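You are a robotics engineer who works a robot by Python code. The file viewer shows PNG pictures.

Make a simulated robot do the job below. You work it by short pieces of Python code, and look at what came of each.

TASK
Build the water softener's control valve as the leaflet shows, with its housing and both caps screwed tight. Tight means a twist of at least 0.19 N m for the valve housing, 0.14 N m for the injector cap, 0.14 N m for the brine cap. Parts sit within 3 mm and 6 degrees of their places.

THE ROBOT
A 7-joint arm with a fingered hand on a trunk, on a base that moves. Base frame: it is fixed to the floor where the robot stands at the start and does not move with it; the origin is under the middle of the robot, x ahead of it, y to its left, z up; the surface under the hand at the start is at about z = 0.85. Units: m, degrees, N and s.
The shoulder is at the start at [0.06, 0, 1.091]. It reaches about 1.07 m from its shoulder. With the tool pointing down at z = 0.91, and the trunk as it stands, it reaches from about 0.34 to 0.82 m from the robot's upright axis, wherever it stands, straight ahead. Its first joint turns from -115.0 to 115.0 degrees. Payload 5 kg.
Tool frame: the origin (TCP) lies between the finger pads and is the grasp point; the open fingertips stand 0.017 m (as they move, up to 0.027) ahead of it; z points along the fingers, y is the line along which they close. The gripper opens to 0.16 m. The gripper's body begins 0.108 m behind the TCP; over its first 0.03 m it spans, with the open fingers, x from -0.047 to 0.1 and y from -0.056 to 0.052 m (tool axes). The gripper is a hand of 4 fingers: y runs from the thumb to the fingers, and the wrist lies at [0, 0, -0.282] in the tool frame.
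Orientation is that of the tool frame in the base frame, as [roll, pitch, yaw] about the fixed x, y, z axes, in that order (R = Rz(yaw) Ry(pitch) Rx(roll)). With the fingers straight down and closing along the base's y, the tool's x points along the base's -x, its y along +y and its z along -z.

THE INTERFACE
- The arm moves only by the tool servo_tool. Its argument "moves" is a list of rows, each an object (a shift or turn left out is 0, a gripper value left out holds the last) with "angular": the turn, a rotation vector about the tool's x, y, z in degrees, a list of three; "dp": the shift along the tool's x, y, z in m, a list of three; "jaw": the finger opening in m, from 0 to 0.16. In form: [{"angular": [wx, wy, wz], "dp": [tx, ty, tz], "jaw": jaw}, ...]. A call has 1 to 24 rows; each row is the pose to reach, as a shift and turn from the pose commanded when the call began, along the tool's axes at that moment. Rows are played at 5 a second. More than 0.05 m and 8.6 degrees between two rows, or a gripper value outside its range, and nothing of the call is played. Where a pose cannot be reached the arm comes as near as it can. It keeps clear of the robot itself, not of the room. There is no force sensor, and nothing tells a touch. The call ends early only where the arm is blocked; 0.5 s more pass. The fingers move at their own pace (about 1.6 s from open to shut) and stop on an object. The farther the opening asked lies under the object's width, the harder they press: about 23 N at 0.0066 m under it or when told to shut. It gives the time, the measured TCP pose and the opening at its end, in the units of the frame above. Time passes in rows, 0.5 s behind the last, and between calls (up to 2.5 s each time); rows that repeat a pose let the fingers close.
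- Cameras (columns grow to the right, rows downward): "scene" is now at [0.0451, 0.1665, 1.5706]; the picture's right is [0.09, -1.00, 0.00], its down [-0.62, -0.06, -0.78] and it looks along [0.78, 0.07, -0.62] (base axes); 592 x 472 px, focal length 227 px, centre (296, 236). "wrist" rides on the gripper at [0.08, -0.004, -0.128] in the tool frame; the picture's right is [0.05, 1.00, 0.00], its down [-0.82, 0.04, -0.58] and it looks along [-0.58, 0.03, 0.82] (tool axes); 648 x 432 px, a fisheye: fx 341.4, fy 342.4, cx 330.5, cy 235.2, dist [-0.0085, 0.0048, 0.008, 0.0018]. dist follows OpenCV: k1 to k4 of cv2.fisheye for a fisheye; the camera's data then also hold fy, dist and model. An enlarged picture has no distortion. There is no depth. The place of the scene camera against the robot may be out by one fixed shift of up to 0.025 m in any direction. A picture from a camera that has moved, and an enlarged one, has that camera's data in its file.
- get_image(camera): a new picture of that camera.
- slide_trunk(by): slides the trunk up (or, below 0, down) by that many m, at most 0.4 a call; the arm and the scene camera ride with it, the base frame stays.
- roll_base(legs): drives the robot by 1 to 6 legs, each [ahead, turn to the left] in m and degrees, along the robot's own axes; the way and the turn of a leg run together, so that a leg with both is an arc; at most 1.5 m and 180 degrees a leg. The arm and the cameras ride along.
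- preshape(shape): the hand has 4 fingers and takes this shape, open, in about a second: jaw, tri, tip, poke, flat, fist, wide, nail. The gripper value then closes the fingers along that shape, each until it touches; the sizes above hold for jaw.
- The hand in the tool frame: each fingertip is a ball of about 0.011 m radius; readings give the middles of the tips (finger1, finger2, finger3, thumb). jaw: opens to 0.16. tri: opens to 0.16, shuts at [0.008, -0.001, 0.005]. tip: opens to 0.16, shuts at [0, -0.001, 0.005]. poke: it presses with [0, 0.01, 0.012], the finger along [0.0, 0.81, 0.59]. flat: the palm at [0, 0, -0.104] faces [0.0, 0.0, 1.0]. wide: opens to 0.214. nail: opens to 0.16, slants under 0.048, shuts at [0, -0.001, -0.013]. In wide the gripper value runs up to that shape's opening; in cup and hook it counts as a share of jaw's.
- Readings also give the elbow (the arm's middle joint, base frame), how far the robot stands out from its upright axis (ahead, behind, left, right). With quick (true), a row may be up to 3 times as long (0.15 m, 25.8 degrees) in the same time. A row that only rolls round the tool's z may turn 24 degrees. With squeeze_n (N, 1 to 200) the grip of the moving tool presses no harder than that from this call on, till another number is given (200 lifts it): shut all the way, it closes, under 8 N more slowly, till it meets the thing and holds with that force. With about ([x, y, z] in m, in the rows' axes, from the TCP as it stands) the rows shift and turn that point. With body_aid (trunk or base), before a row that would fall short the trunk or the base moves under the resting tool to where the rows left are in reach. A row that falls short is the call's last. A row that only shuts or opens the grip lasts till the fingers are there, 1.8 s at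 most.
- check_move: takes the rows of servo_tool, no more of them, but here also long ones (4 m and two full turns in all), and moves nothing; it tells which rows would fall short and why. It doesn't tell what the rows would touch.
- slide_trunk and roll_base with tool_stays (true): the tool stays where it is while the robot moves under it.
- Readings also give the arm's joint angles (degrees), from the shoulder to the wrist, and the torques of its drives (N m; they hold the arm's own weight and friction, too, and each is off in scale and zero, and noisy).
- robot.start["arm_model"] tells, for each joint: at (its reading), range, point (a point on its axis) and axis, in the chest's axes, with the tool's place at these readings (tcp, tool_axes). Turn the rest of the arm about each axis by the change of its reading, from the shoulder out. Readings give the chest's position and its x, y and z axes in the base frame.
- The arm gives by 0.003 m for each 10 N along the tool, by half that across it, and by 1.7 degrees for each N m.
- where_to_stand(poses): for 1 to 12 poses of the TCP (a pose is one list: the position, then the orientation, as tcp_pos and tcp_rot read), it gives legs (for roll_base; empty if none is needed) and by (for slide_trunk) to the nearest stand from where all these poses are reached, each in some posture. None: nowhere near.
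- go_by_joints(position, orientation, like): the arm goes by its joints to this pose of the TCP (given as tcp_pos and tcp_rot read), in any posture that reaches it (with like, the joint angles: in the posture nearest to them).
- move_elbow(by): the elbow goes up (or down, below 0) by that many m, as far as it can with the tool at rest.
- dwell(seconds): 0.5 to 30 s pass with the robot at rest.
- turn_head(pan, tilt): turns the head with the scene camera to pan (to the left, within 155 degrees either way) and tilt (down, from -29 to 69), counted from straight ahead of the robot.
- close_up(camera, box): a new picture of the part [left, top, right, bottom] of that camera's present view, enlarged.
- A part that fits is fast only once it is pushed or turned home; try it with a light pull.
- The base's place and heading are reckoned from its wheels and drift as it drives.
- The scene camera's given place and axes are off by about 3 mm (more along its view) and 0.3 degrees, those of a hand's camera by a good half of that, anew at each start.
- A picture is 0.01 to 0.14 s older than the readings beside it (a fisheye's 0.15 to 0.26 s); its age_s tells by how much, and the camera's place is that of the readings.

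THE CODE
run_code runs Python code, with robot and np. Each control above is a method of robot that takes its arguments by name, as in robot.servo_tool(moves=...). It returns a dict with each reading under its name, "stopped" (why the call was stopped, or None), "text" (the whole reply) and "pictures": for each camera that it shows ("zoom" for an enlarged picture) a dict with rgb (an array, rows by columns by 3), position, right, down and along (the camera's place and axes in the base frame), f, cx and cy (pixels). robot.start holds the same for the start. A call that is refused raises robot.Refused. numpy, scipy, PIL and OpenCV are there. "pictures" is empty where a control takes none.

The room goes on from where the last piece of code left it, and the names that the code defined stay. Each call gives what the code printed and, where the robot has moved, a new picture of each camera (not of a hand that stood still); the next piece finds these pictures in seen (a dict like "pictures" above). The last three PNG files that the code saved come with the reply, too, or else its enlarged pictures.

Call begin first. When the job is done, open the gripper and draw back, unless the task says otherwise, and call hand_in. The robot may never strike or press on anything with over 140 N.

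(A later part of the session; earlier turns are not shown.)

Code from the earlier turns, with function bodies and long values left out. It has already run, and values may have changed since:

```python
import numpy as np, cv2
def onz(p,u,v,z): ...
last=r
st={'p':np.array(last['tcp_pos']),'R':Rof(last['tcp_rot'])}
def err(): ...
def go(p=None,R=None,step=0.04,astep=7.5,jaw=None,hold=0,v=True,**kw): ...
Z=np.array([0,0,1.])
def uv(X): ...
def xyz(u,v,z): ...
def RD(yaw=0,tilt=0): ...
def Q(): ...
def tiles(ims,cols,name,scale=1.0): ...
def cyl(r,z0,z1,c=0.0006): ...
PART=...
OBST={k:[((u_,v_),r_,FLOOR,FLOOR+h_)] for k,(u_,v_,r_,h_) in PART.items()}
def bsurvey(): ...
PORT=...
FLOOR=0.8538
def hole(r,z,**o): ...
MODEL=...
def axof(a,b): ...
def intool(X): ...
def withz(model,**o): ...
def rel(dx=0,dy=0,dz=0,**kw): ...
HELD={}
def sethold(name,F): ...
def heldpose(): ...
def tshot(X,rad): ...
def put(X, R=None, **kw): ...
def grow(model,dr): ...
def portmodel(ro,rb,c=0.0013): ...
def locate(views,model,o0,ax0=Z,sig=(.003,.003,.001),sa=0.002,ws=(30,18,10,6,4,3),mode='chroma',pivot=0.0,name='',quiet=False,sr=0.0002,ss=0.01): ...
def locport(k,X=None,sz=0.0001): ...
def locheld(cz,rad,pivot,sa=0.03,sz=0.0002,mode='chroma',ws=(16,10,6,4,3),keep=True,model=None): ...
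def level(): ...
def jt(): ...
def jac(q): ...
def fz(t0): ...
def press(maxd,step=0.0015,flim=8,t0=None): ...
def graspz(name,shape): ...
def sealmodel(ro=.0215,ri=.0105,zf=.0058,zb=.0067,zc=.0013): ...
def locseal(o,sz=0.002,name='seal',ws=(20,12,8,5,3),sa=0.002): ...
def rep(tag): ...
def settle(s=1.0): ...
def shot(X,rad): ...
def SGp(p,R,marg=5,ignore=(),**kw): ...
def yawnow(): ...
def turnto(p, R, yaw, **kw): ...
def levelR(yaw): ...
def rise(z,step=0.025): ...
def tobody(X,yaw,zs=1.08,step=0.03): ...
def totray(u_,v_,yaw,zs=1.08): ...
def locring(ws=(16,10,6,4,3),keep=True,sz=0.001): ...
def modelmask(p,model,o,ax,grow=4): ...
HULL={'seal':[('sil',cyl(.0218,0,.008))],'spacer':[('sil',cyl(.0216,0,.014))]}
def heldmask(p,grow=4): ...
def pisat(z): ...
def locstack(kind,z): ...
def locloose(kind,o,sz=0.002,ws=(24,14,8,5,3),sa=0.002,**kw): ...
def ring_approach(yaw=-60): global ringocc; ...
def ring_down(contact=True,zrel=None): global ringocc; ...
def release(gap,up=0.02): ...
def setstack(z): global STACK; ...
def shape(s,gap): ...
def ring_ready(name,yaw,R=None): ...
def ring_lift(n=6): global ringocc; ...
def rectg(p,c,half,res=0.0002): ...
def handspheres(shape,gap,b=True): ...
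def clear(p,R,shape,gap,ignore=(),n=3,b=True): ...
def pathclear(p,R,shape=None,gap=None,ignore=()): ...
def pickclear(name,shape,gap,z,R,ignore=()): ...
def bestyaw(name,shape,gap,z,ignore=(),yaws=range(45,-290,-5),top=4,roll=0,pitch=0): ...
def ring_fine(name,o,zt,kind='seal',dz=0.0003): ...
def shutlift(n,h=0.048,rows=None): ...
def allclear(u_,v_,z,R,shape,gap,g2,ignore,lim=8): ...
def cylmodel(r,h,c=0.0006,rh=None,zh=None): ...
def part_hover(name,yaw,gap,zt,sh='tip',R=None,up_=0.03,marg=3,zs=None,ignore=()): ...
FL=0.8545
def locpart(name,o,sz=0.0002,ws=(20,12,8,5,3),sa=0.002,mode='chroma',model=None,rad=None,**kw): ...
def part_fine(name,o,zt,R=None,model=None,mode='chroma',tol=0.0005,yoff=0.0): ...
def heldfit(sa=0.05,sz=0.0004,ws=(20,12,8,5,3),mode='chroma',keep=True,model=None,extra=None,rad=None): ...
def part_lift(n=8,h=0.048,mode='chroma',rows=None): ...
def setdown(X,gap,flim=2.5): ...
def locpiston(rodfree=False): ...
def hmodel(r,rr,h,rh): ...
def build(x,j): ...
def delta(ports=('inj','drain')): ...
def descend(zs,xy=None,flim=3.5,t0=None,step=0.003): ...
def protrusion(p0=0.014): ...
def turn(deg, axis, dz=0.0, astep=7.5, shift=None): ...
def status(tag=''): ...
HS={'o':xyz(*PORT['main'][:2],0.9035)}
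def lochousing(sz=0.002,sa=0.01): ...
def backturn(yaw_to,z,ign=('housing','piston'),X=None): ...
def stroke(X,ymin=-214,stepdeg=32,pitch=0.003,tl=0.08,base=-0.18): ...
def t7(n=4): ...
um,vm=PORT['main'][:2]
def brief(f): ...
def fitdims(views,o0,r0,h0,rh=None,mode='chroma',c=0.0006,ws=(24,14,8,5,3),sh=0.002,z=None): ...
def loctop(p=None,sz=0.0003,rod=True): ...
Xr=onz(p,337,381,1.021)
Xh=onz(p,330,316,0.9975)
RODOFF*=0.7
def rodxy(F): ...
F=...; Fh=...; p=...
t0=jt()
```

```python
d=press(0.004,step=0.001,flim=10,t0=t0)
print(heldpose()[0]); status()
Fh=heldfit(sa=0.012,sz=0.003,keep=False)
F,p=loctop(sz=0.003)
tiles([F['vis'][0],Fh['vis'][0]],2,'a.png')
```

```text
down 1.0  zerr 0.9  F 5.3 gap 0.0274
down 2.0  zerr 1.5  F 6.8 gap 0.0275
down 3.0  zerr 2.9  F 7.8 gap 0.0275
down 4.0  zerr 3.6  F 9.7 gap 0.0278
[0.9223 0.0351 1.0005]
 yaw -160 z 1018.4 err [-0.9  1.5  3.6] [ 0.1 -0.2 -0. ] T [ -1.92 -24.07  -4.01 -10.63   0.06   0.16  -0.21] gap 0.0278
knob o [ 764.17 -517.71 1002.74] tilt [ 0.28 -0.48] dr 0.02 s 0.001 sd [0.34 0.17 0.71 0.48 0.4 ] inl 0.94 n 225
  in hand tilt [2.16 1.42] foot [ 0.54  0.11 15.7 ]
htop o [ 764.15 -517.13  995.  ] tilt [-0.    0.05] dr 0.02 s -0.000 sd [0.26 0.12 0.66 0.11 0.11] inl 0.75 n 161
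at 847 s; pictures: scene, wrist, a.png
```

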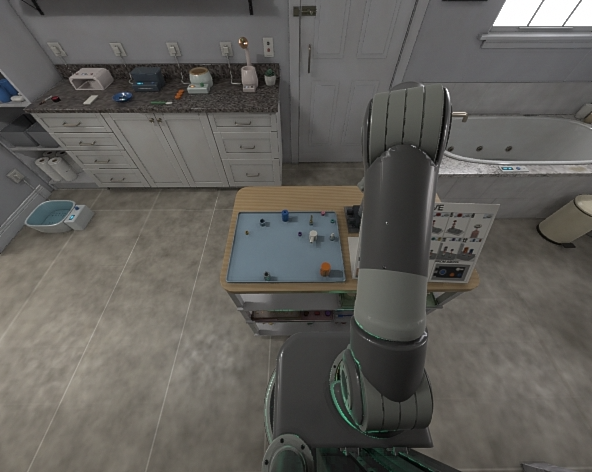

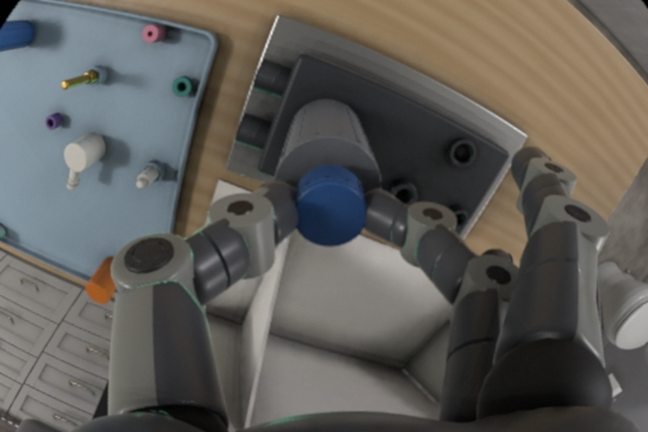

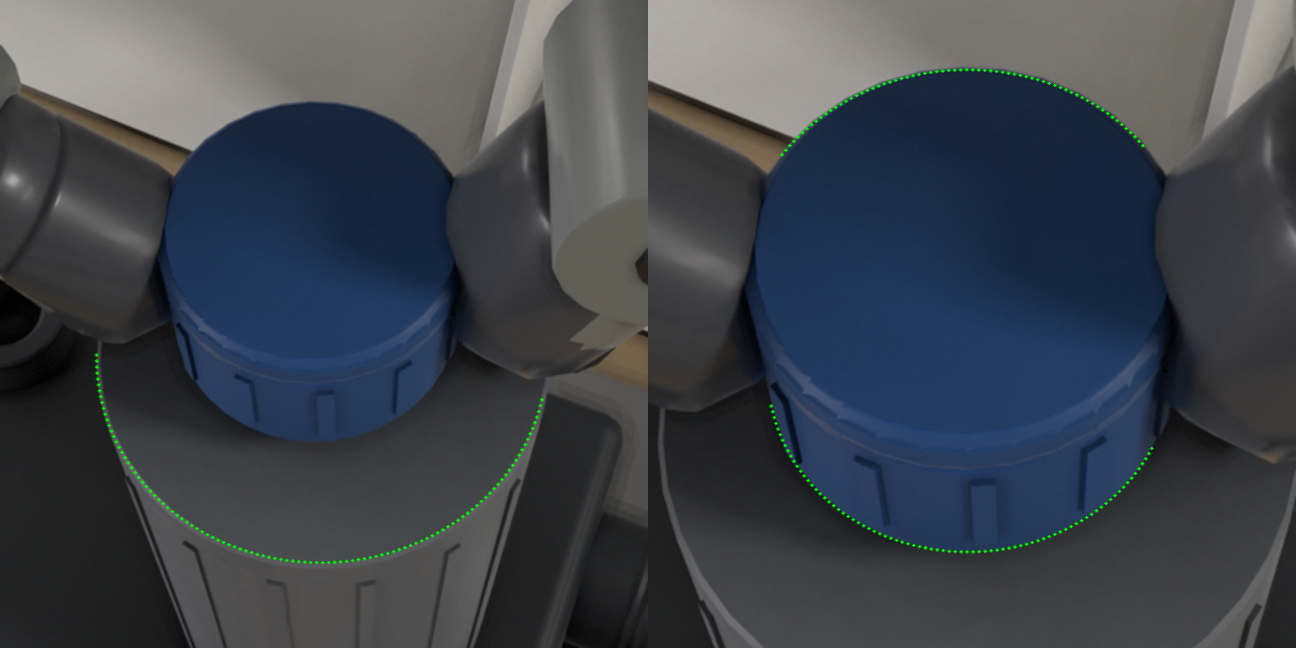

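```python
z0=st['p'][2]
for dz in (0.002,0.004,0.005,0.006,0.007,0.008):
    go(np.array([st['p'][0],st['p'][1],z0+dz]),v=False)
    f=fz(t0); print(dz, 'F %.1f'%f,'zerr %.1f'%(err()[0][2]*1000), last['finger_gap'])
    if f<-4: break
```

```text
0.002 F 6.6 zerr 2.1 0.0281
0.004 F 2.7 zerr 1.3 0.028
0.005 F 3.0 zerr 0.5 0.028
0.006 F 1.1 zerr -0.2 0.0279
0.007 F -1.1 zerr -0.9 0.0275
0.008 F -2.7 zerr -1.3 0.0274
at 849 s; pictures: scene, wrist
```

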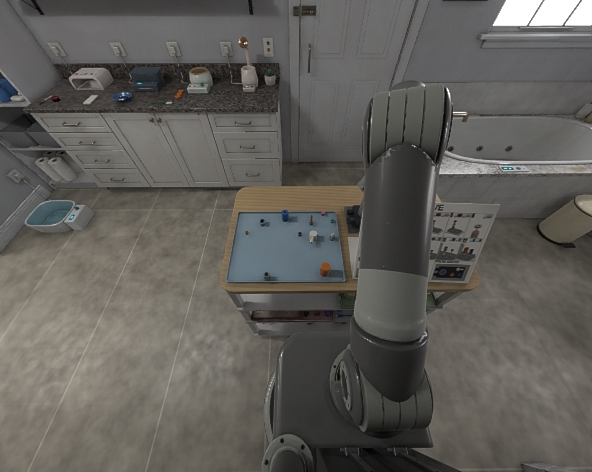

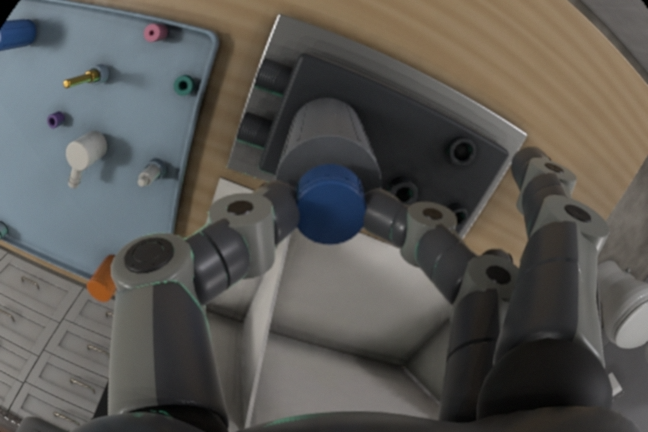

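```python
go(np.array([st['p'][0],st['p'][1],z0+0.009]),v=False); print('F %.1f'%fz(t0),'zerr %.1f'%(err()[0][2]*1000), last['finger_gap'])
for dz in (0.006,0.003,0.001,0.0):
    go(np.array([st['p'][0],st['p'][1],z0+dz]),v=False)
    print(dz, 'F %.1f'%fz(t0),'zerr %.1f'%(err()[0][2]*1000), last['finger_gap'])
go(np.array([st['p'][0],st['p'][1],z0+0.0055]),v=False)
release(0.05,0.03)
OBST['knob']=[((um,vm-0.001),0.0172,1.004,1.0255)]
settle()
p=shot(np.array([HS['o'][0],HS['o'][1],1.01]),0.04)
```

```text
F -4.8 zerr -2.0 0.0276
0.006 F 0.3 zerr -0.0 0.0274
0.003 F 4.9 zerr 2.5 0.0275
0.001 F 7.7 zerr 4.0 0.0278
0.0 F 10.2 zerr 4.6 0.0276
at 856 s; pictures: scene, wrist, 1296_zoom.png
```

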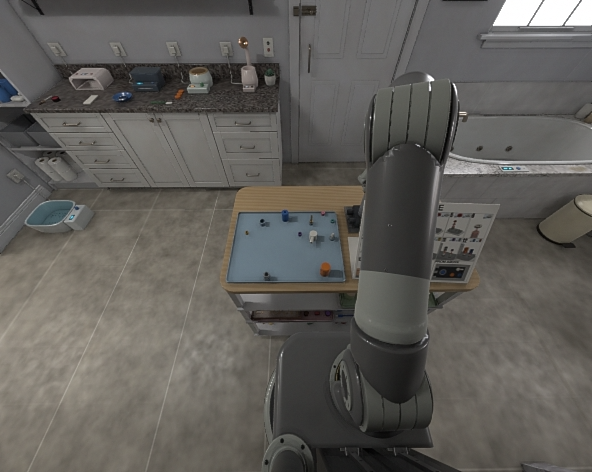

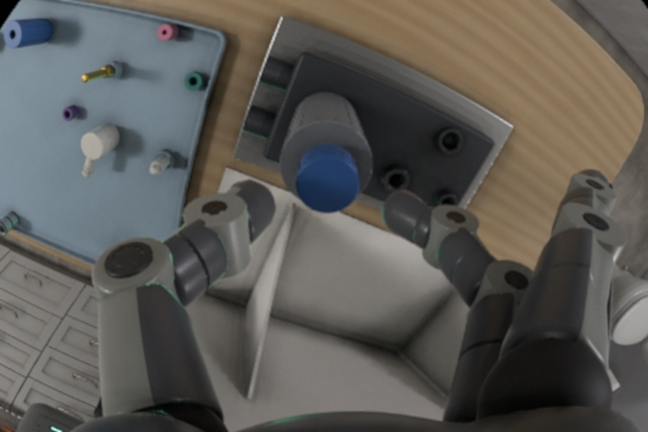

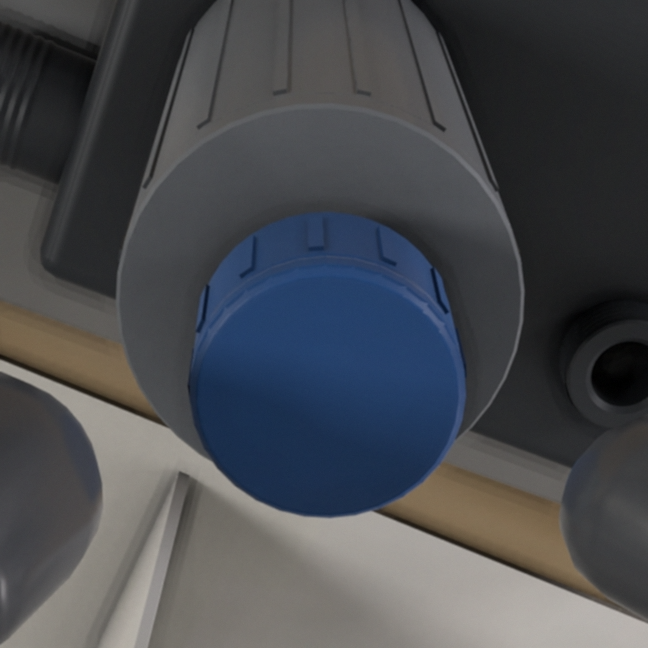

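```python
rise(1.09)
brief(clear); brief(pickclear); brief(bestyaw); brief(pathclear)
def portclear(k,z,gap,ign=(),yaws=range(45,-290,-10),sh='tip'):
    u_,v_=PORT[k][:2]
    out=[]
    for y in yaws:
        c=clear(xyz(u_,v_,z),RD(y),sh,gap,ignore=ign,n=1)
        out.append((y,c))
    return out
for y,c in portclear('brine',0.945,0.03): print(y,c)
```

```text
clear handspheres + NULL shape, gap b <UNPACK_SEQUENCE2> =S =lab p S None None None 3 R T B_ =P =out S lab out <code object add at 0x7f87f2709e30, file "code77", line 15> =add add 'leaf' LEAF query + NULL|self P 0 0.002 OBST items + NULL|self <UNPACK_SEQUENCE2> =k, L k, ignore add k np min + NULL|self L c =c d_cyl + NULL P c =c 0 BOX items + NULL|self <UNPACK_SEQUENCE2> =k <UNPACK_SEQUENCE2> =lo, hi k, ignore add k d_box + NULL P, lo hi sorted + NULL out None n <RETURN_VALUE> =c
   inner add d S None None 3 =d np argmin + NULL|self d =i out append + NULL|self round + NULL float + NULL d, i 1000 1 name str + NULL lab i
pickclear PART name None 2 <UNPACK_SEQUENCE2> =u_ =v_ 2 PART name 2 shape 'nail' 0.009 0.004 =g2 min + NULL R ignore name shape u_ v_ z <code object <genexpr> at 0x7f87f27653e0, file "code77", line 28> 0 gap False 0 g2 False 0.015 gap False 0.015 g2 True 0.03 gap True 0.06 gap True 0.1 gap True <RETURN_VALUE>
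   inner <genexpr> .0 =dz, g =b clear + NULL xyz + NULL u_ v_ z dz R shape g name tuple + NULL ignore 1 b 0
bestyaw =out yaws =yaw pickclear + NULL name, shape gap, z RD + NULL yaw, pitch Rx + NULL roll ignore =c, out append + NULL|self c 0 yaw, c 1 c 2 =res sorted + NULL out True ('reverse',) =o all + NULL o <code object <genexpr> at 0x7f87f27421f0, file "code77", line 35> res res append + NULL|self o res None top <RETURN_VALUE>
   inner <genexpr> .0 =r abs + NULL o 1 r 1 20
pathclear shape last 'shape' =shape gap last 'finger_gap' gap =gap min + NULL gap ignore shape <code object <genexpr> at 0x7f87f2284030, file "code77", line 25> mkrows + NULL p, R 0.01 4 <RETURN_VALUE>
   inner <genexpr> .0 =a, b =_ clear + NULL a, b shape gap ignore 1 bool + NULL HELD ('b',) 0
45 [(24.6, 'port_brine', 'f2')]
35 [(24.6, 'port_brine', 'f2')]
25 [(7.0, 'housing', 'f3')]
15 [(-12.4, 'housing', 'f3')]
5 [(-27.8, 'housing', 'f3')]
-5 [(-13.8, 'housing', 'f3')]
-15 [(-18.3, 'housing', 'f1')]
-25 [(-26.3, 'housing', 'f1')]
-35 [(-8.5, 'housing', 'f1')]
-45 [(11.4, 'housing', 'f1')]
-55 [(24.6, 'port_brine', 'f2')]
-65 [(24.6, 'port_brine', 'f2')]
-75 [(24.6, 'port_brine', 'f2')]
-85 [(24.6, 'port_brine', 'f2')]
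-95 [(24.6, 'port_brine', 'f2')]
-105 [(24.6, 'port_brine', 'f2')]
-115 [(24.6, 'port_brine', 'f2')]
-125 [(24.6, 'port_brine', 'f2')]
-135 [(24.6, 'port_brine', 'f2')]
-145 [(24.6, 'port_brine', 'f2')]
-155 [(24.6, 'port_brine', 'f2')]
-165 [(24.6, 'port_brine', 'f2')]
-175 [(24.6, 'port_brine', 'f2')]
-185 [(24.6, 'port_brine', 'f2')]
-195 [(24.6, 'port_brine', 'f2')]
-205 [(24.6, 'port_brine', 'f2')]
-215 [(24.6, 'port_brine', 'f2')]
-225 [(24.6, 'port_brine', 'f2')]
-235 [(24.6, 'port_brine', 'f2')]
-245 [(24.6, 'port_brine', 'f2')]
-255 [(24.6, 'port_brine', 'f2')]
-265 [(24.6, 'port_brine', 'f2')]
-275 [(24.6, 'port_brine', 'f2')]
-285 [(24.6, 'port_brine', 'f2')]
at 856 s; pictures: scene, wrist
```

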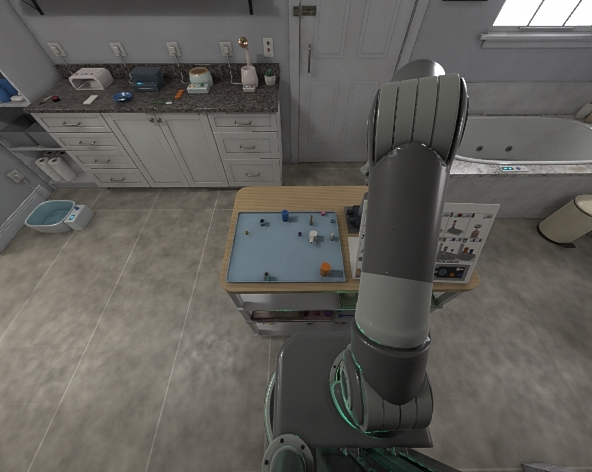

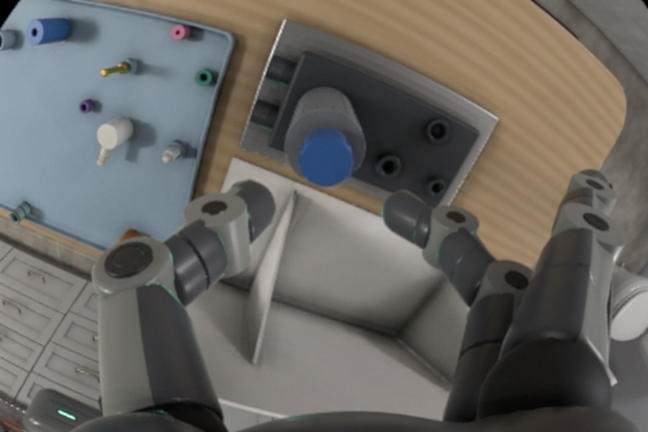

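```python
PORTS=('port_main','port_inj','port_brine','port_drain')
def colclear(k,z,gap,ign=(),yaws=range(45,-290,-10),sh='tip',R=None):
    u_,v_=PORT[k][:2]
    out={}
    for y in yaws:
        out[y]=min(clear(xyz(u_,v_,zz),RD(y),sh,gap,ignore=ign,n=1)[0] for zz in (z,z+0.03,z+0.06,z+0.1,z+0.14))
    return out
A=colclear('brine',0.925,0.03,PORTS+('body',)); B=colclear('inj',0.925,0.03,PORTS+('body',)); C=colclear('drain',0.92,0.03,PORTS+('body',))
for y in A: print(y,A[y],B[y],C[y])
print(bestyaw('stem','tip',0.03,FLOOR+0.048,top=8,ignore=('cups',)))
print(bestyaw('throat','tip',0.03,FLOOR+0.030,top=8,ignore=('cups',)))
print(MODEL['stem'],MODEL['throat'])
```

```text
45 (13.1, 'leaf', 'f1') (-8.5, 'leaf', 'f1') (-17.2, 'housing', 'f3')
35 (22.9, 'leaf', 'f1') (-4.6, 'housing', 'f3b') (-35.2, 'housing', 'f3')
25 (7.0, 'housing', 'f3') (-16.1, 'housing', 'f3') (-26.7, 'housing', 'f3')
15 (-12.4, 'housing', 'f3') (-24.4, 'housing', 'f3') (-14.2, 'housing', 'f1')
5 (-27.8, 'housing', 'f3') (-31.7, 'housing', 'f3b') (-33.9, 'housing', 'f1')
-5 (-13.8, 'housing', 'f3') (-25.2, 'housing', 'f3b') (-28.2, 'housing', 'f1')
-15 (-18.3, 'housing', 'f1') (-18.5, 'housing', 'f2') (-11.0, 'housing', 'f1')
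-25 (-26.3, 'housing', 'f1') (-24.4, 'housing', 'f1') (4.7, 'housing', 'f1')
-35 (-8.5, 'housing', 'f1') (-31.9, 'housing', 'f1b') (18.0, 'housing', 'f1')
-45 (11.4, 'housing', 'f1') (-24.4, 'housing', 'f1') (29.4, 'housing', 'f1')
-55 (29.4, 'housing', 'f1') (-16.1, 'housing', 'f1') (18.9, 'knob', 'cam')
-65 (44.5, 'housing', 'f1') (-5.7, 'housing', 'f1b') (11.2, 'knob', 'cam')
-75 (43.0, 'leaf', 'th') (5.5, 'housing', 'f1') (8.6, 'knob', 'cam')
-85 (35.5, 'knob', 'cam') (15.9, 'knob', 'cam') (10.5, 'knob', 'cam')
-95 (29.8, 'knob', 'cam') (11.6, 'knob', 'cam') (17.5, 'knob', 'cam')
-105 (28.9, 'knob', 'cam') (11.5, 'knob', 'cam') (28.5, 'knob', 'cam')
-115 (33.1, 'knob', 'cam') (11.5, 'knob', 'cam') (39.0, 'knob', 'palm')
-125 (41.7, 'knob', 'cam') (12.4, 'knob', 'cam') (31.1, 'housing', 'th')
-135 (53.2, 'knob', 'cam') (18.2, 'knob', 'palm') (21.1, 'housing', 'th')
-145 (57.1, 'leaf', 'palm') (16.3, 'knob', 'palm') (12.9, 'housing', 'th')
-155 (49.7, 'housing', 'th') (9.5, 'housing', 'th') (7.6, 'housing', 'th')
-165 (41.3, 'housing', 'th') (-1.7, 'housing', 'th') (6.2, 'housing', 'th')
-175 (35.2, 'housing', 'th') (-12.3, 'housing', 'th') (9.1, 'housing', 'th')
-185 (32.1, 'housing', 'th') (-21.4, 'housing', 'th') (15.7, 'housing', 'th')
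-195 (32.5, 'housing', 'th') (-25.7, 'housing', 'th') (24.6, 'housing', 'th')
-205 (30.3, 'leaf', 'f3') (-22.0, 'housing', 'th') (34.9, 'housing', 'th')
-215 (28.8, 'leaf', 'f3') (-13.3, 'housing', 'th') (39.6, 'knob', 'palm')
-225 (18.0, 'leaf', 'f3') (-2.7, 'housing', 'th') (42.0, 'knob', 'palm')
-235 (9.4, 'leaf', 'f3') (6.7, 'leaf', 'f3') (45.4, 'knob', 'palm')
-245 (3.6, 'leaf', 'f3') (1.0, 'leaf', 'f3') (49.6, 'knob', 'palm')
-255 (0.9, 'leaf', 'f3') (-1.8, 'leaf', 'f3') (49.3, 'leaf', 'f3')
-265 (1.2, 'leaf', 'f3') (-1.6, 'leaf', 'f3') (45.9, 'housing', 'f3')
-275 (2.6, 'leaf', 'f1') (0.0, 'leaf', 'f1') (36.0, 'housing', 'f3')
-285 (0.6, 'leaf', 'f1') (-2.8, 'leaf', 'f3') (25.3, 'housing', 'f3')
[(35.7, 40, 'purple', 'f1b'), (34.7, -180, 'body', 'f1'), (34.2, -135, 'pink', 'f2'), (24.6, -55, 'bcap', 'f1b'), (23.7, -110, 'elbow', 'th'), (21.8, -225, 'throat', 'f1'), (19.6, -80, 'elbow', 'th'), (14.7, -270, 'elbow', 'f2')]
[(17.4, -100, 'leaf', 'palm'), (8.7, -265, 'leaf', 'f1'), (7.8, -75, 'leaf', 'palm'), (6.3, -45, 'rimR', 'th'), (4.7, -175, 'rimR', 'f2'), (-0.4, -5, 'barb', 'f1b'), (-0.9, -235, 'leaf', 'f1'), (-1.3, 30, 'leaf', 'cam')]
[('sil', [(0.005, 0), (0.006, 0.001), (0.006, 0.022199999999999998), (0.005, 0.0232)], {'zmin': 0.0}), ('sil', [(0.00298, 0.0232), (0.00378, 0.023999999999999997), (0.00378, 0.056499999999999995), (0.00298, 0.0573)])] [('sil', [(0.00608, 0), (0.00708, 0.001), (0.00708, 0.030199999999999998), (0.00608, 0.0312)], {'zmin': 0.0}), ('sil', [(0.0032800000000000004, 0.0312), (0.00408, 0.032), (0.00408, 0.0382), (0.0032800000000000004, 0.039)])]
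at 856 s; pictures: none, as the robot has not moved
```

```python
part_hover('stem',-135,0.03,0.048,up_=0.03,ignore=('cups',))
su,sv=PART['stem'][:2]
F=locpart('stem',xyz(su,sv,FL),model=withz(MODEL['stem'],zmin=0.0135),sa=0.03,ws=(30,20,12,8,5,3))
tiles(F['vis'],1,'a.png')
```

```text
q [-19.5, 43.3, -17.2, 90.9, 0.7, 56.3, 26.7] elbow [ 0.425  -0.2766  1.4455]
stem o [ 740.22 -287.91  854.51] tilt [-0.23 -0.23] dr 0.06 s 0.002 sd [0.09 0.09 0.2  0.15 0.15] inl 0.93 n 129
at 864 s; pictures: scene, wrist, a.png
```

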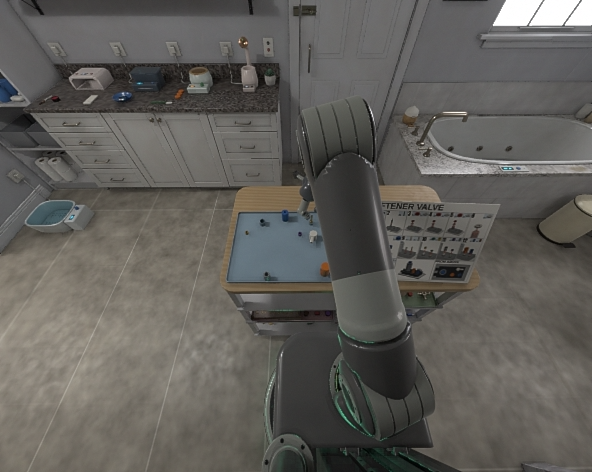

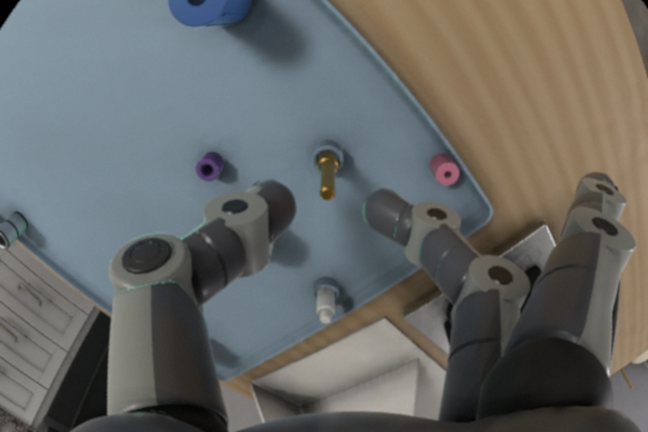

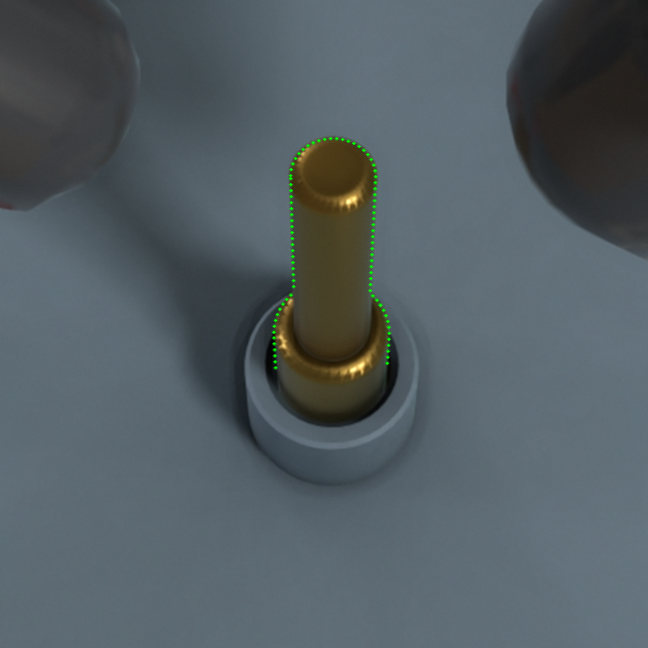

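```python
HULL['stem']=[('sil',cyl(0.0065,0,0.0237)),('sil',cyl(0.0043,0.023,0.058))]
F=part_fine('stem',F['o'],0.046,model=withz(MODEL['stem'],zmin=0.0135))
status()
```

```text
stem o [ 740.44 -288.33  854.52] tilt [ 0.05 -0.07] dr 0.06 s 0.001 sd [0.09 0.1  0.2  0.08 0.09] inl 0.92 n 144
[-0.1416  0.4533  0.    ]
gap 0.0281 [[30.5, 124.3, -15.1], [0.0, 26.3, 7.2], [-30.8, 125.1, -15.6], [-0.4, -28.3, 6.0]]
 yaw -135 z 900.5 err [-0.5  1.2 -0.4] [-0.1 -0.1 -0.4] T [ -1.81 -29.8   -4.05 -13.4    0.1    0.29  -0.16] gap 0.0281
at 866 s; pictures: scene, wrist, a.png
```

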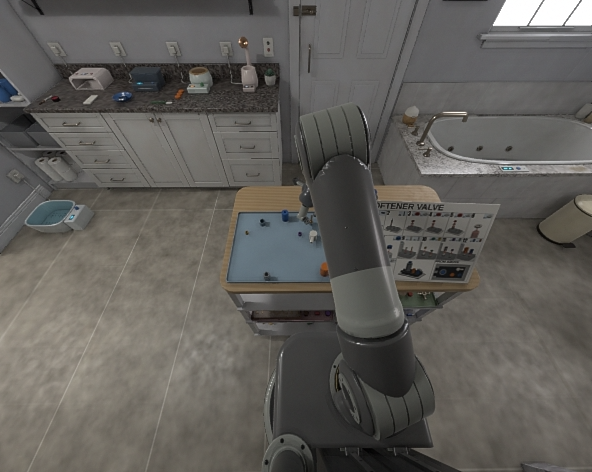

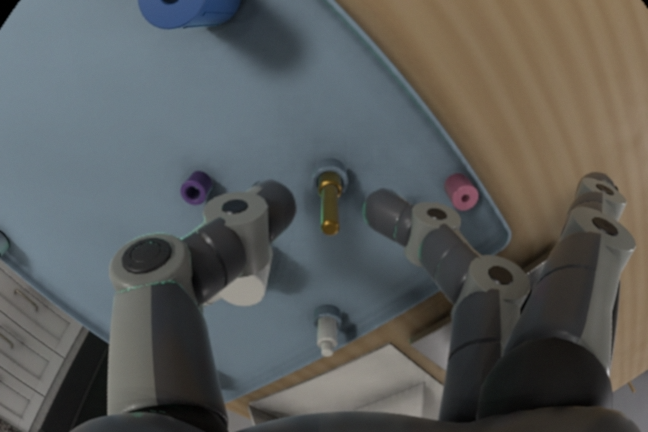

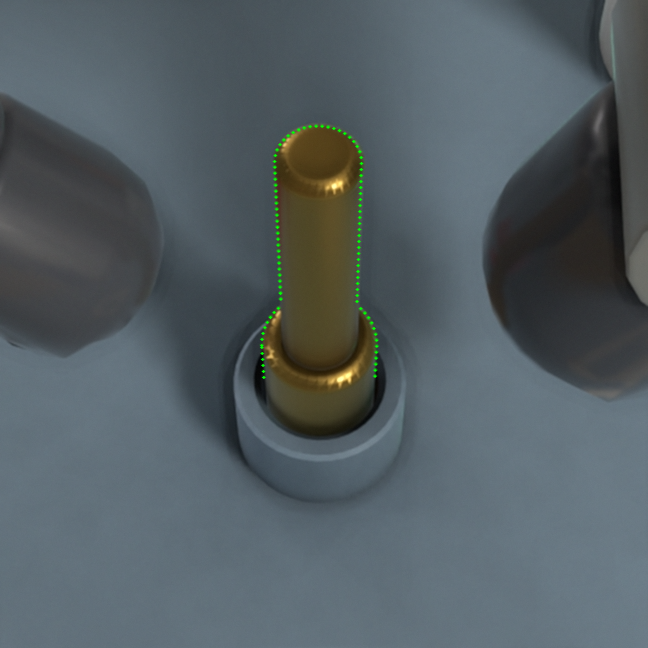

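```python
F=part_lift(8,0.056)
status()
```

```text
gap 0.0038 [[30.1, 100.1, 4.0], [-0.3, 12.9, 6.3], [-29.5, 95.4, 4.9], [0.8, -13.9, 3.8]]
stem o [ 738.02 -288.19  908.67] tilt [ 2.59 -1.96] dr -0.06 s -0.002 sd [0.16 0.19 0.38 0.12 0.13] inl 0.92 n 96
  in hand tilt [0.44 3.21] foot [-1.76 -1.35 45.83]
 yaw -135 z 954.5 err [ 1.8  0.7 -1.8] [-0.1 -0.1 -0.4] T [ -1.88 -29.45  -3.99 -14.48   0.06   0.27  -0.15] gap 0.0038
at 870 s; pictures: scene, wrist, b.png
```

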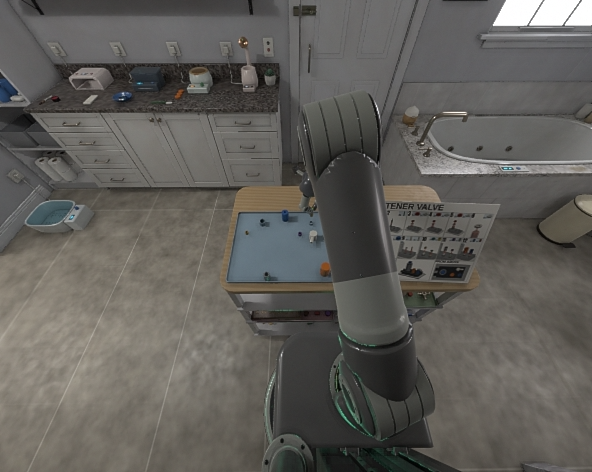

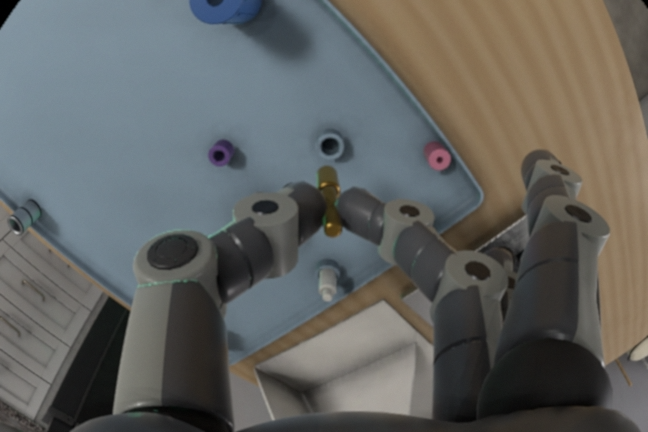

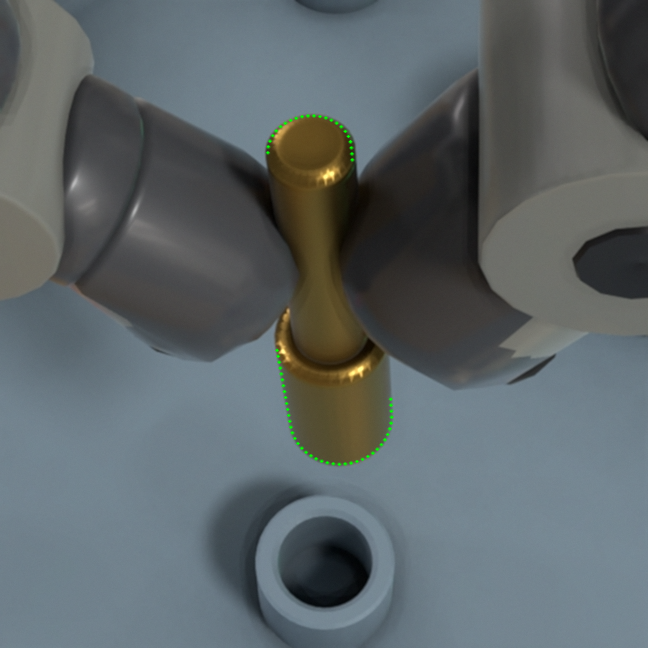

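```python
Xb=xyz(*PORT['brine'][:3])
tobody(Xb,-135,zs=1.10)
def hoverput(X,R=None,marg=5,ignore=()):
    R=st['R'] if R is None else R
    p=np.array(X)-R@HELD['o']
    SGp(p,R,marg=marg,ignore=ignore,step=0.02,v=False)
hoverput(Xb+0.03*Z)
Fh=heldfit()
put(Xb+0.022*Z,level(),v=False)
Fp=locport('brine')
Fh=heldfit()
tiles([Fp['vis'][0],Fh['vis'][0]],2,'a.png'); status(); Q()
```

```text
stem o [ 742.61 -652.72  936.85] tilt [ 0.49 -0.06] dr 0.02 s -0.000 sd [0.15 0.2  0.38 0.12 0.13] inl 0.92 n 92
  in hand tilt [0.75 3.6 ] foot [-1.83 -1.72 45.82]
brine o [ 743.75 -653.2   906.85] tilt [-0.01  0.01] dr 0.11 s -0.014 sd [0.03 0.04 0.1  0.11 0.11] inl 0.75 n 218
stem o [ 743.21 -652.59  928.84] tilt [-0.34 -0.44] dr -0.03 s -0.001 sd [0.14 0.2  0.39 0.12 0.14] inl 0.71 n 94
  in hand tilt [0.19 3.67] foot [-1.38 -1.75 45.84]
 yaw -135 z 974.7 err [ 1.7  2.2 -1.4] [-0.   0.2 -0.3] T [ -2.01 -31.38  -4.67 -15.6    0.14   0.2   -0.16] gap 0.0038
q [12.3, 45.9, -20.5, 79.3, 0.2, 63.7, -8.2] elbow [ 0.4365 -0.4426  1.4321]
at 880 s; pictures: scene, wrist, a.png
```

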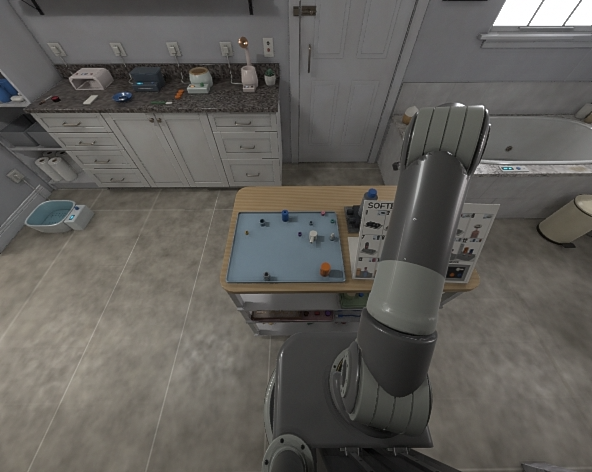

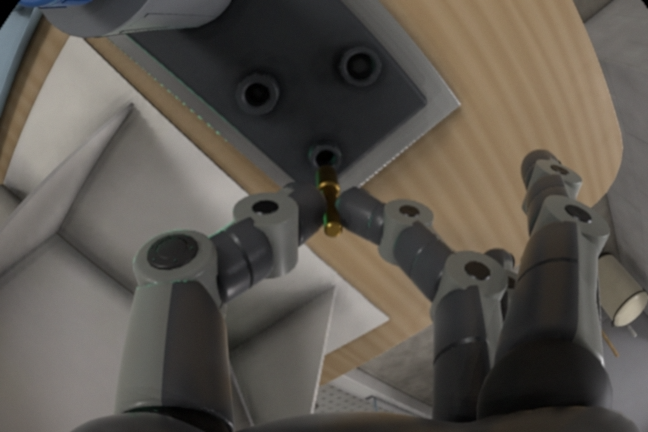

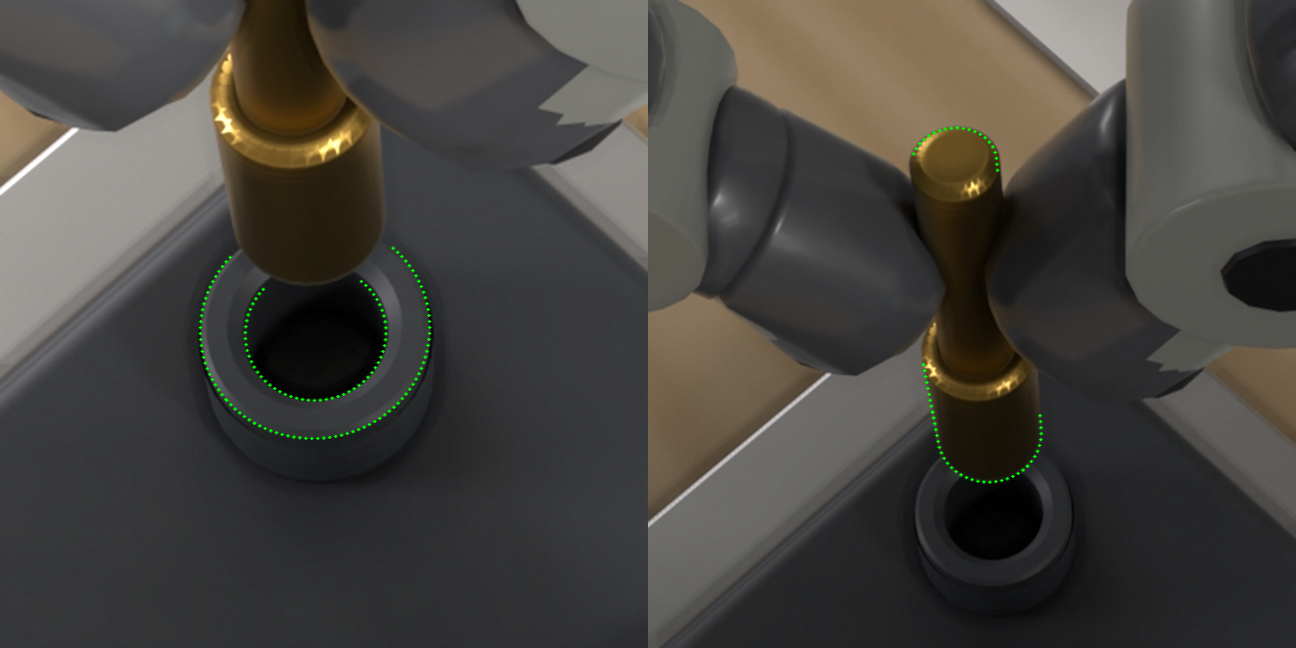

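```python
def servo_over(locf,zfoot,tol=0.0004,n=3,hf=None,gain=0.8):
    """locf() gives a fit whose 'o' is the target axis; bring the held part's foot over it"""
    for it in range(n):
        Fp=locf()
        o,_=heldpose()
        e=np.array([Fp['o'][0]-o[0],Fp['o'][1]-o[1],0.0]); print('  e',np.round(uv(e)[:2]*1000,2))
        if np.linalg.norm(e)<tol: break
        go(st['p']+gain*e,v=False)
    return Fp
put(np.array([Fp['o'][0],Fp['o'][1],Xb[2]+0.004]),step=0.008,v=False)
Fh=heldfit()
Fp=servo_over(lambda:locport('brine',Fp['o']),None)
tiles([Fp['vis'][0],Fh['vis'][0]],2,'a.png')
settle(); t0=jt()
d=press(0.024,step=0.002,flim=3.5,t0=t0)
print(uv(heldpose()[0])); status()
```

```text
stem o [ 743.81 -653.3   910.87] tilt [-0.36 -0.23] dr 0.05 s 0.000 sd [0.14 0.2  0.39 0.12 0.13] inl 0.95 n 94
  in hand tilt [0.33 3.5 ] foot [-1.4  -1.63 45.82]
brine o [ 744.82 -653.13  906.84] tilt [-0.01 -0.  ] dr 0.14 s -0.018 sd [0.03 0.04 0.1  0.11 0.11] inl 0.88 n 187
  e [1.01 0.16]
brine o [ 744.24 -653.12  906.84] tilt [ 0.   -0.01] dr 0.14 s -0.013 sd [0.04 0.04 0.1  0.11 0.11] inl 0.91 n 169
  e [-0.37  0.05]
down 2.0  zerr 0.2  F -0.2 gap 0.0036
down 4.0  zerr -0.0  F 0.1 gap 0.0035
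down 6.0  zerr -0.9  F 0.1 gap 0.0035
down 8.0  zerr -1.0  F -0.2 gap 0.0035
down 10.0  zerr -1.6  F -0.4 gap 0.0035
down 12.0  zerr -0.7  F -0.5 gap 0.0035
down 14.0  zerr -0.9  F 0.2 gap 0.0035
down 16.0  zerr 0.9  F 2.7 gap 0.0035
down 18.0  zerr 2.4  F 5.4 gap 0.0037
[ 0.7446 -0.6532  0.8929]
 yaw -135 z 938.7 err [1.4 0.6 2.4] [-0.   0.1 -0.3] T [ -1.4  -28.56  -4.25 -12.93   0.12   0.01  -0.1 ] gap 0.0037
at 888 s; pictures: scene, wrist, a.png
```

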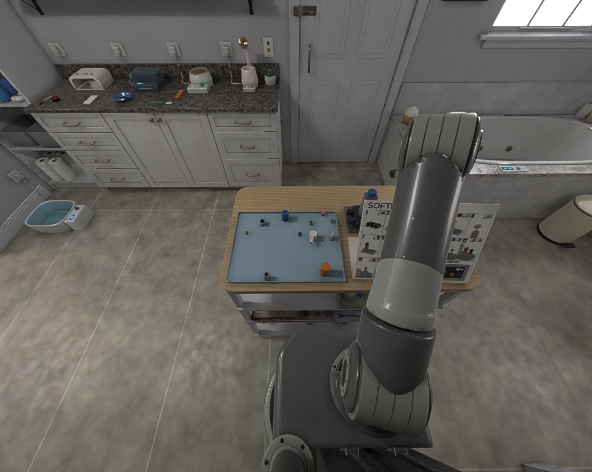

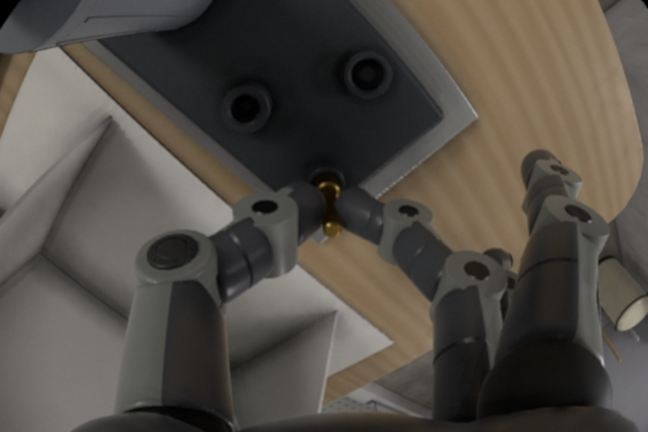

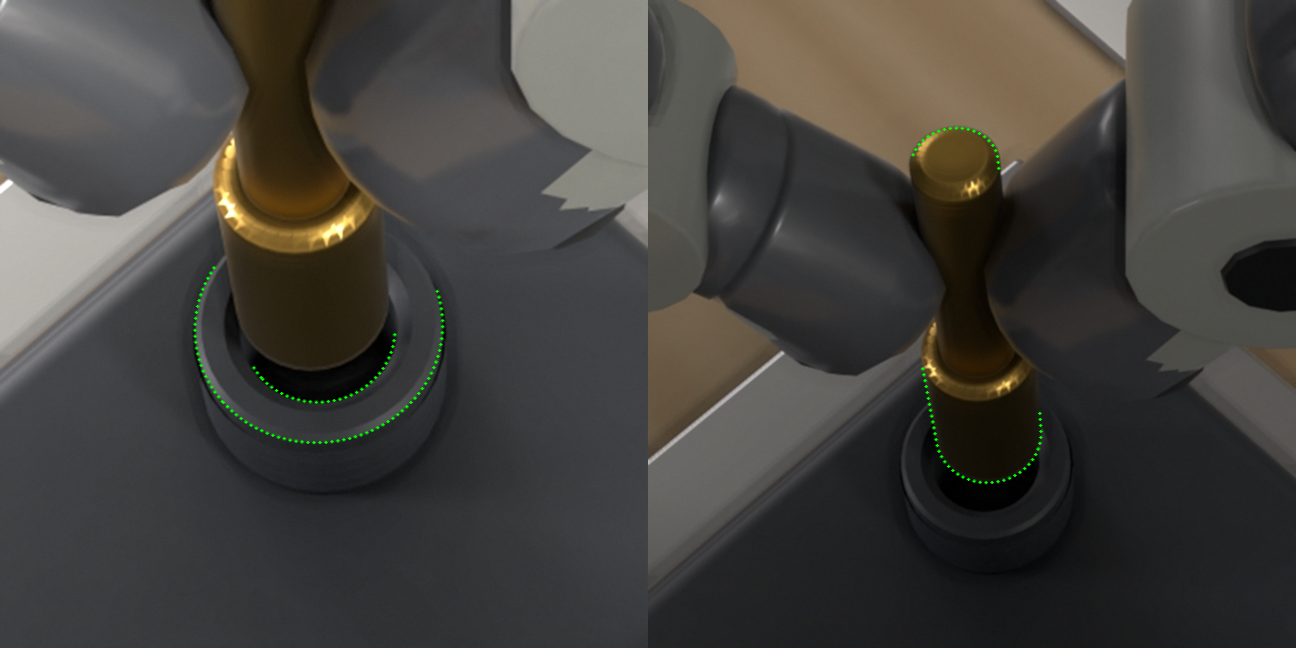

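```python
def pulltest(t0,up=0.008,flim=-3.0,step=0.001):
    z0=st['p'][2]; xy=st['p'][:2].copy()
    dz=0.002
    while dz<=up+1e-6:
        go(np.array([xy[0],xy[1],z0+dz]),v=False)
        f=fz(t0); print('up %.0f F %.1f zerr %.1f gap %.1f'%(dz*1000,f,err()[0][2]*1000,last['finger_gap']*1000))
        if f<flim: break
        dz+=step
    go(np.array([xy[0],xy[1],z0]),step=0.003,v=False); print('back F %.1f zerr %.1f'%(fz(t0),err()[0][2]*1000))
d=press(0.002,step=0.001,flim=8,t0=t0)
pulltest(t0,0.009)
```

```text
down 1.0  zerr 2.5  F 6.8 gap 0.0042
down 2.0  zerr 3.4  F 7.9 gap 0.004
up 2 F 5.3 zerr 1.6 gap 4.0
up 3 F 3.2 zerr 0.8 gap 4.0
up 4 F 1.7 zerr 0.1 gap 4.0
up 5 F -0.0 zerr -0.4 gap 4.1
up 6 F 0.0 zerr -1.6 gap 4.1
up 7 F -0.0 zerr -0.4 gap 4.1
up 8 F -0.7 zerr -0.4 gap 4.1
up 9 F -0.2 zerr -0.9 gap 4.1
back F 7.0 zerr 2.3
at 893 s; pictures: scene, wrist
```

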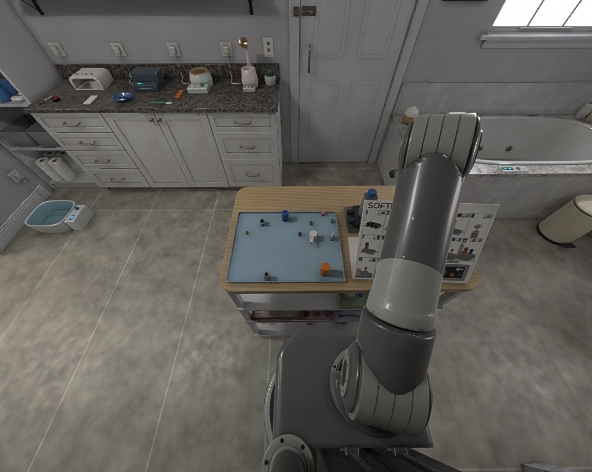

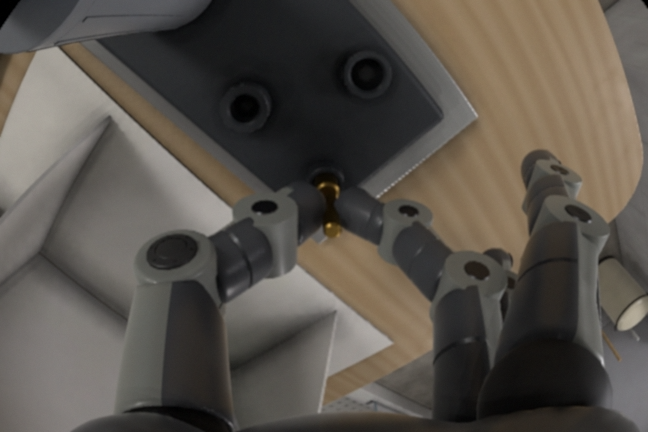

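```python
go(st['p']+0.0038*Z,v=False); print(fz(t0))
release(0.03,0.03)
Fp=locport('brine')
o=np.array([Fp['o'][0],Fp['o'][1],0.895])
p=shot(o+0.03*Z,0.036)
Fs=locate(p,withz(MODEL['stem'],zmin=0.0145),o,sig=(0.0003,0.0003,0.002),sa=0.04,pivot=0.006,name='stem')
tiles([Fp['vis'][0],Fs['vis'][0]],2,'a.png')
ub,vb=PORT['brine'][:2]
OBST['stem']=[((ub,vb),0.0062,0.895,0.9185),((ub,vb),0.0042,0.895,0.9525)]
```

```text
3.1046621768619507
brine o [ 743.78 -653.82  906.87] tilt [-0.03  0.01] dr -0.33 s 0.032 sd [0.03 0.04 0.1  0.11 0.11] inl 0.75 n 262
stem o [ 744.03 -653.95  895.16] tilt [-0.25  0.21] dr 0.17 s 0.006 sd [0.17 0.23 0.75 0.18 0.23] inl 0.93 n 113
at 897 s; pictures: scene, wrist, a.png
```

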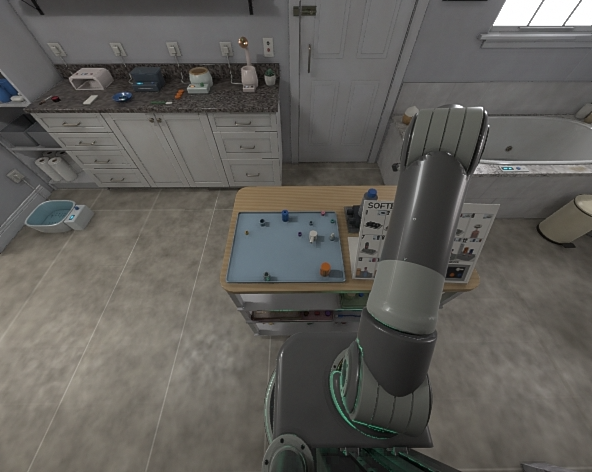

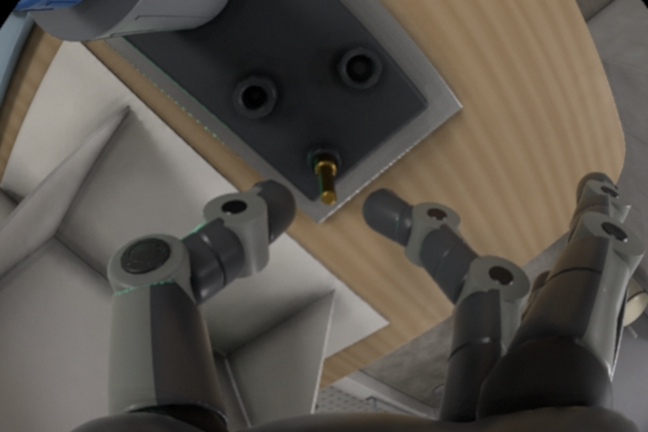

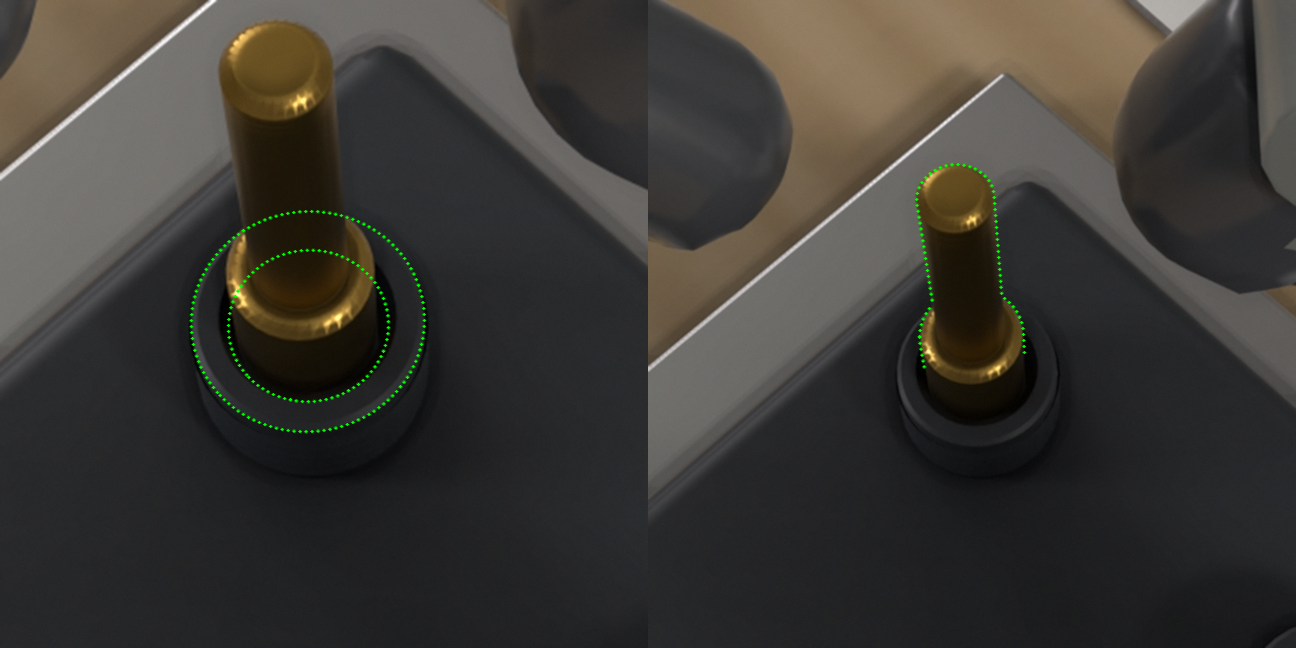

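```python
rise(1.10)
part_hover('throat',-100,0.034,0.031,up_=0.03,ignore=('cups',),zs=1.10)
tu,tv=PART['throat'][:2]
F=locpart('throat',xyz(tu,tv,FL),model=withz(MODEL['throat'],zmin=0.0145),sa=0.03,ws=(30,20,12,8,5,3))
tiles(F['vis'],1,'a.png')
```

```text
q [-8.3, 35.3, -11.3, 108.6, -0.4, 43.4, -10.6] elbow [ 0.3988 -0.3335  1.4852]
throat o [ 660.77 -373.03  854.51] tilt [-0.01 -0.42] dr -0.01 s 0.001 sd [0.03 0.13 0.2  0.15 0.38] inl 1.00 n 119
at 906 s; pictures: scene, wrist, a.png
```

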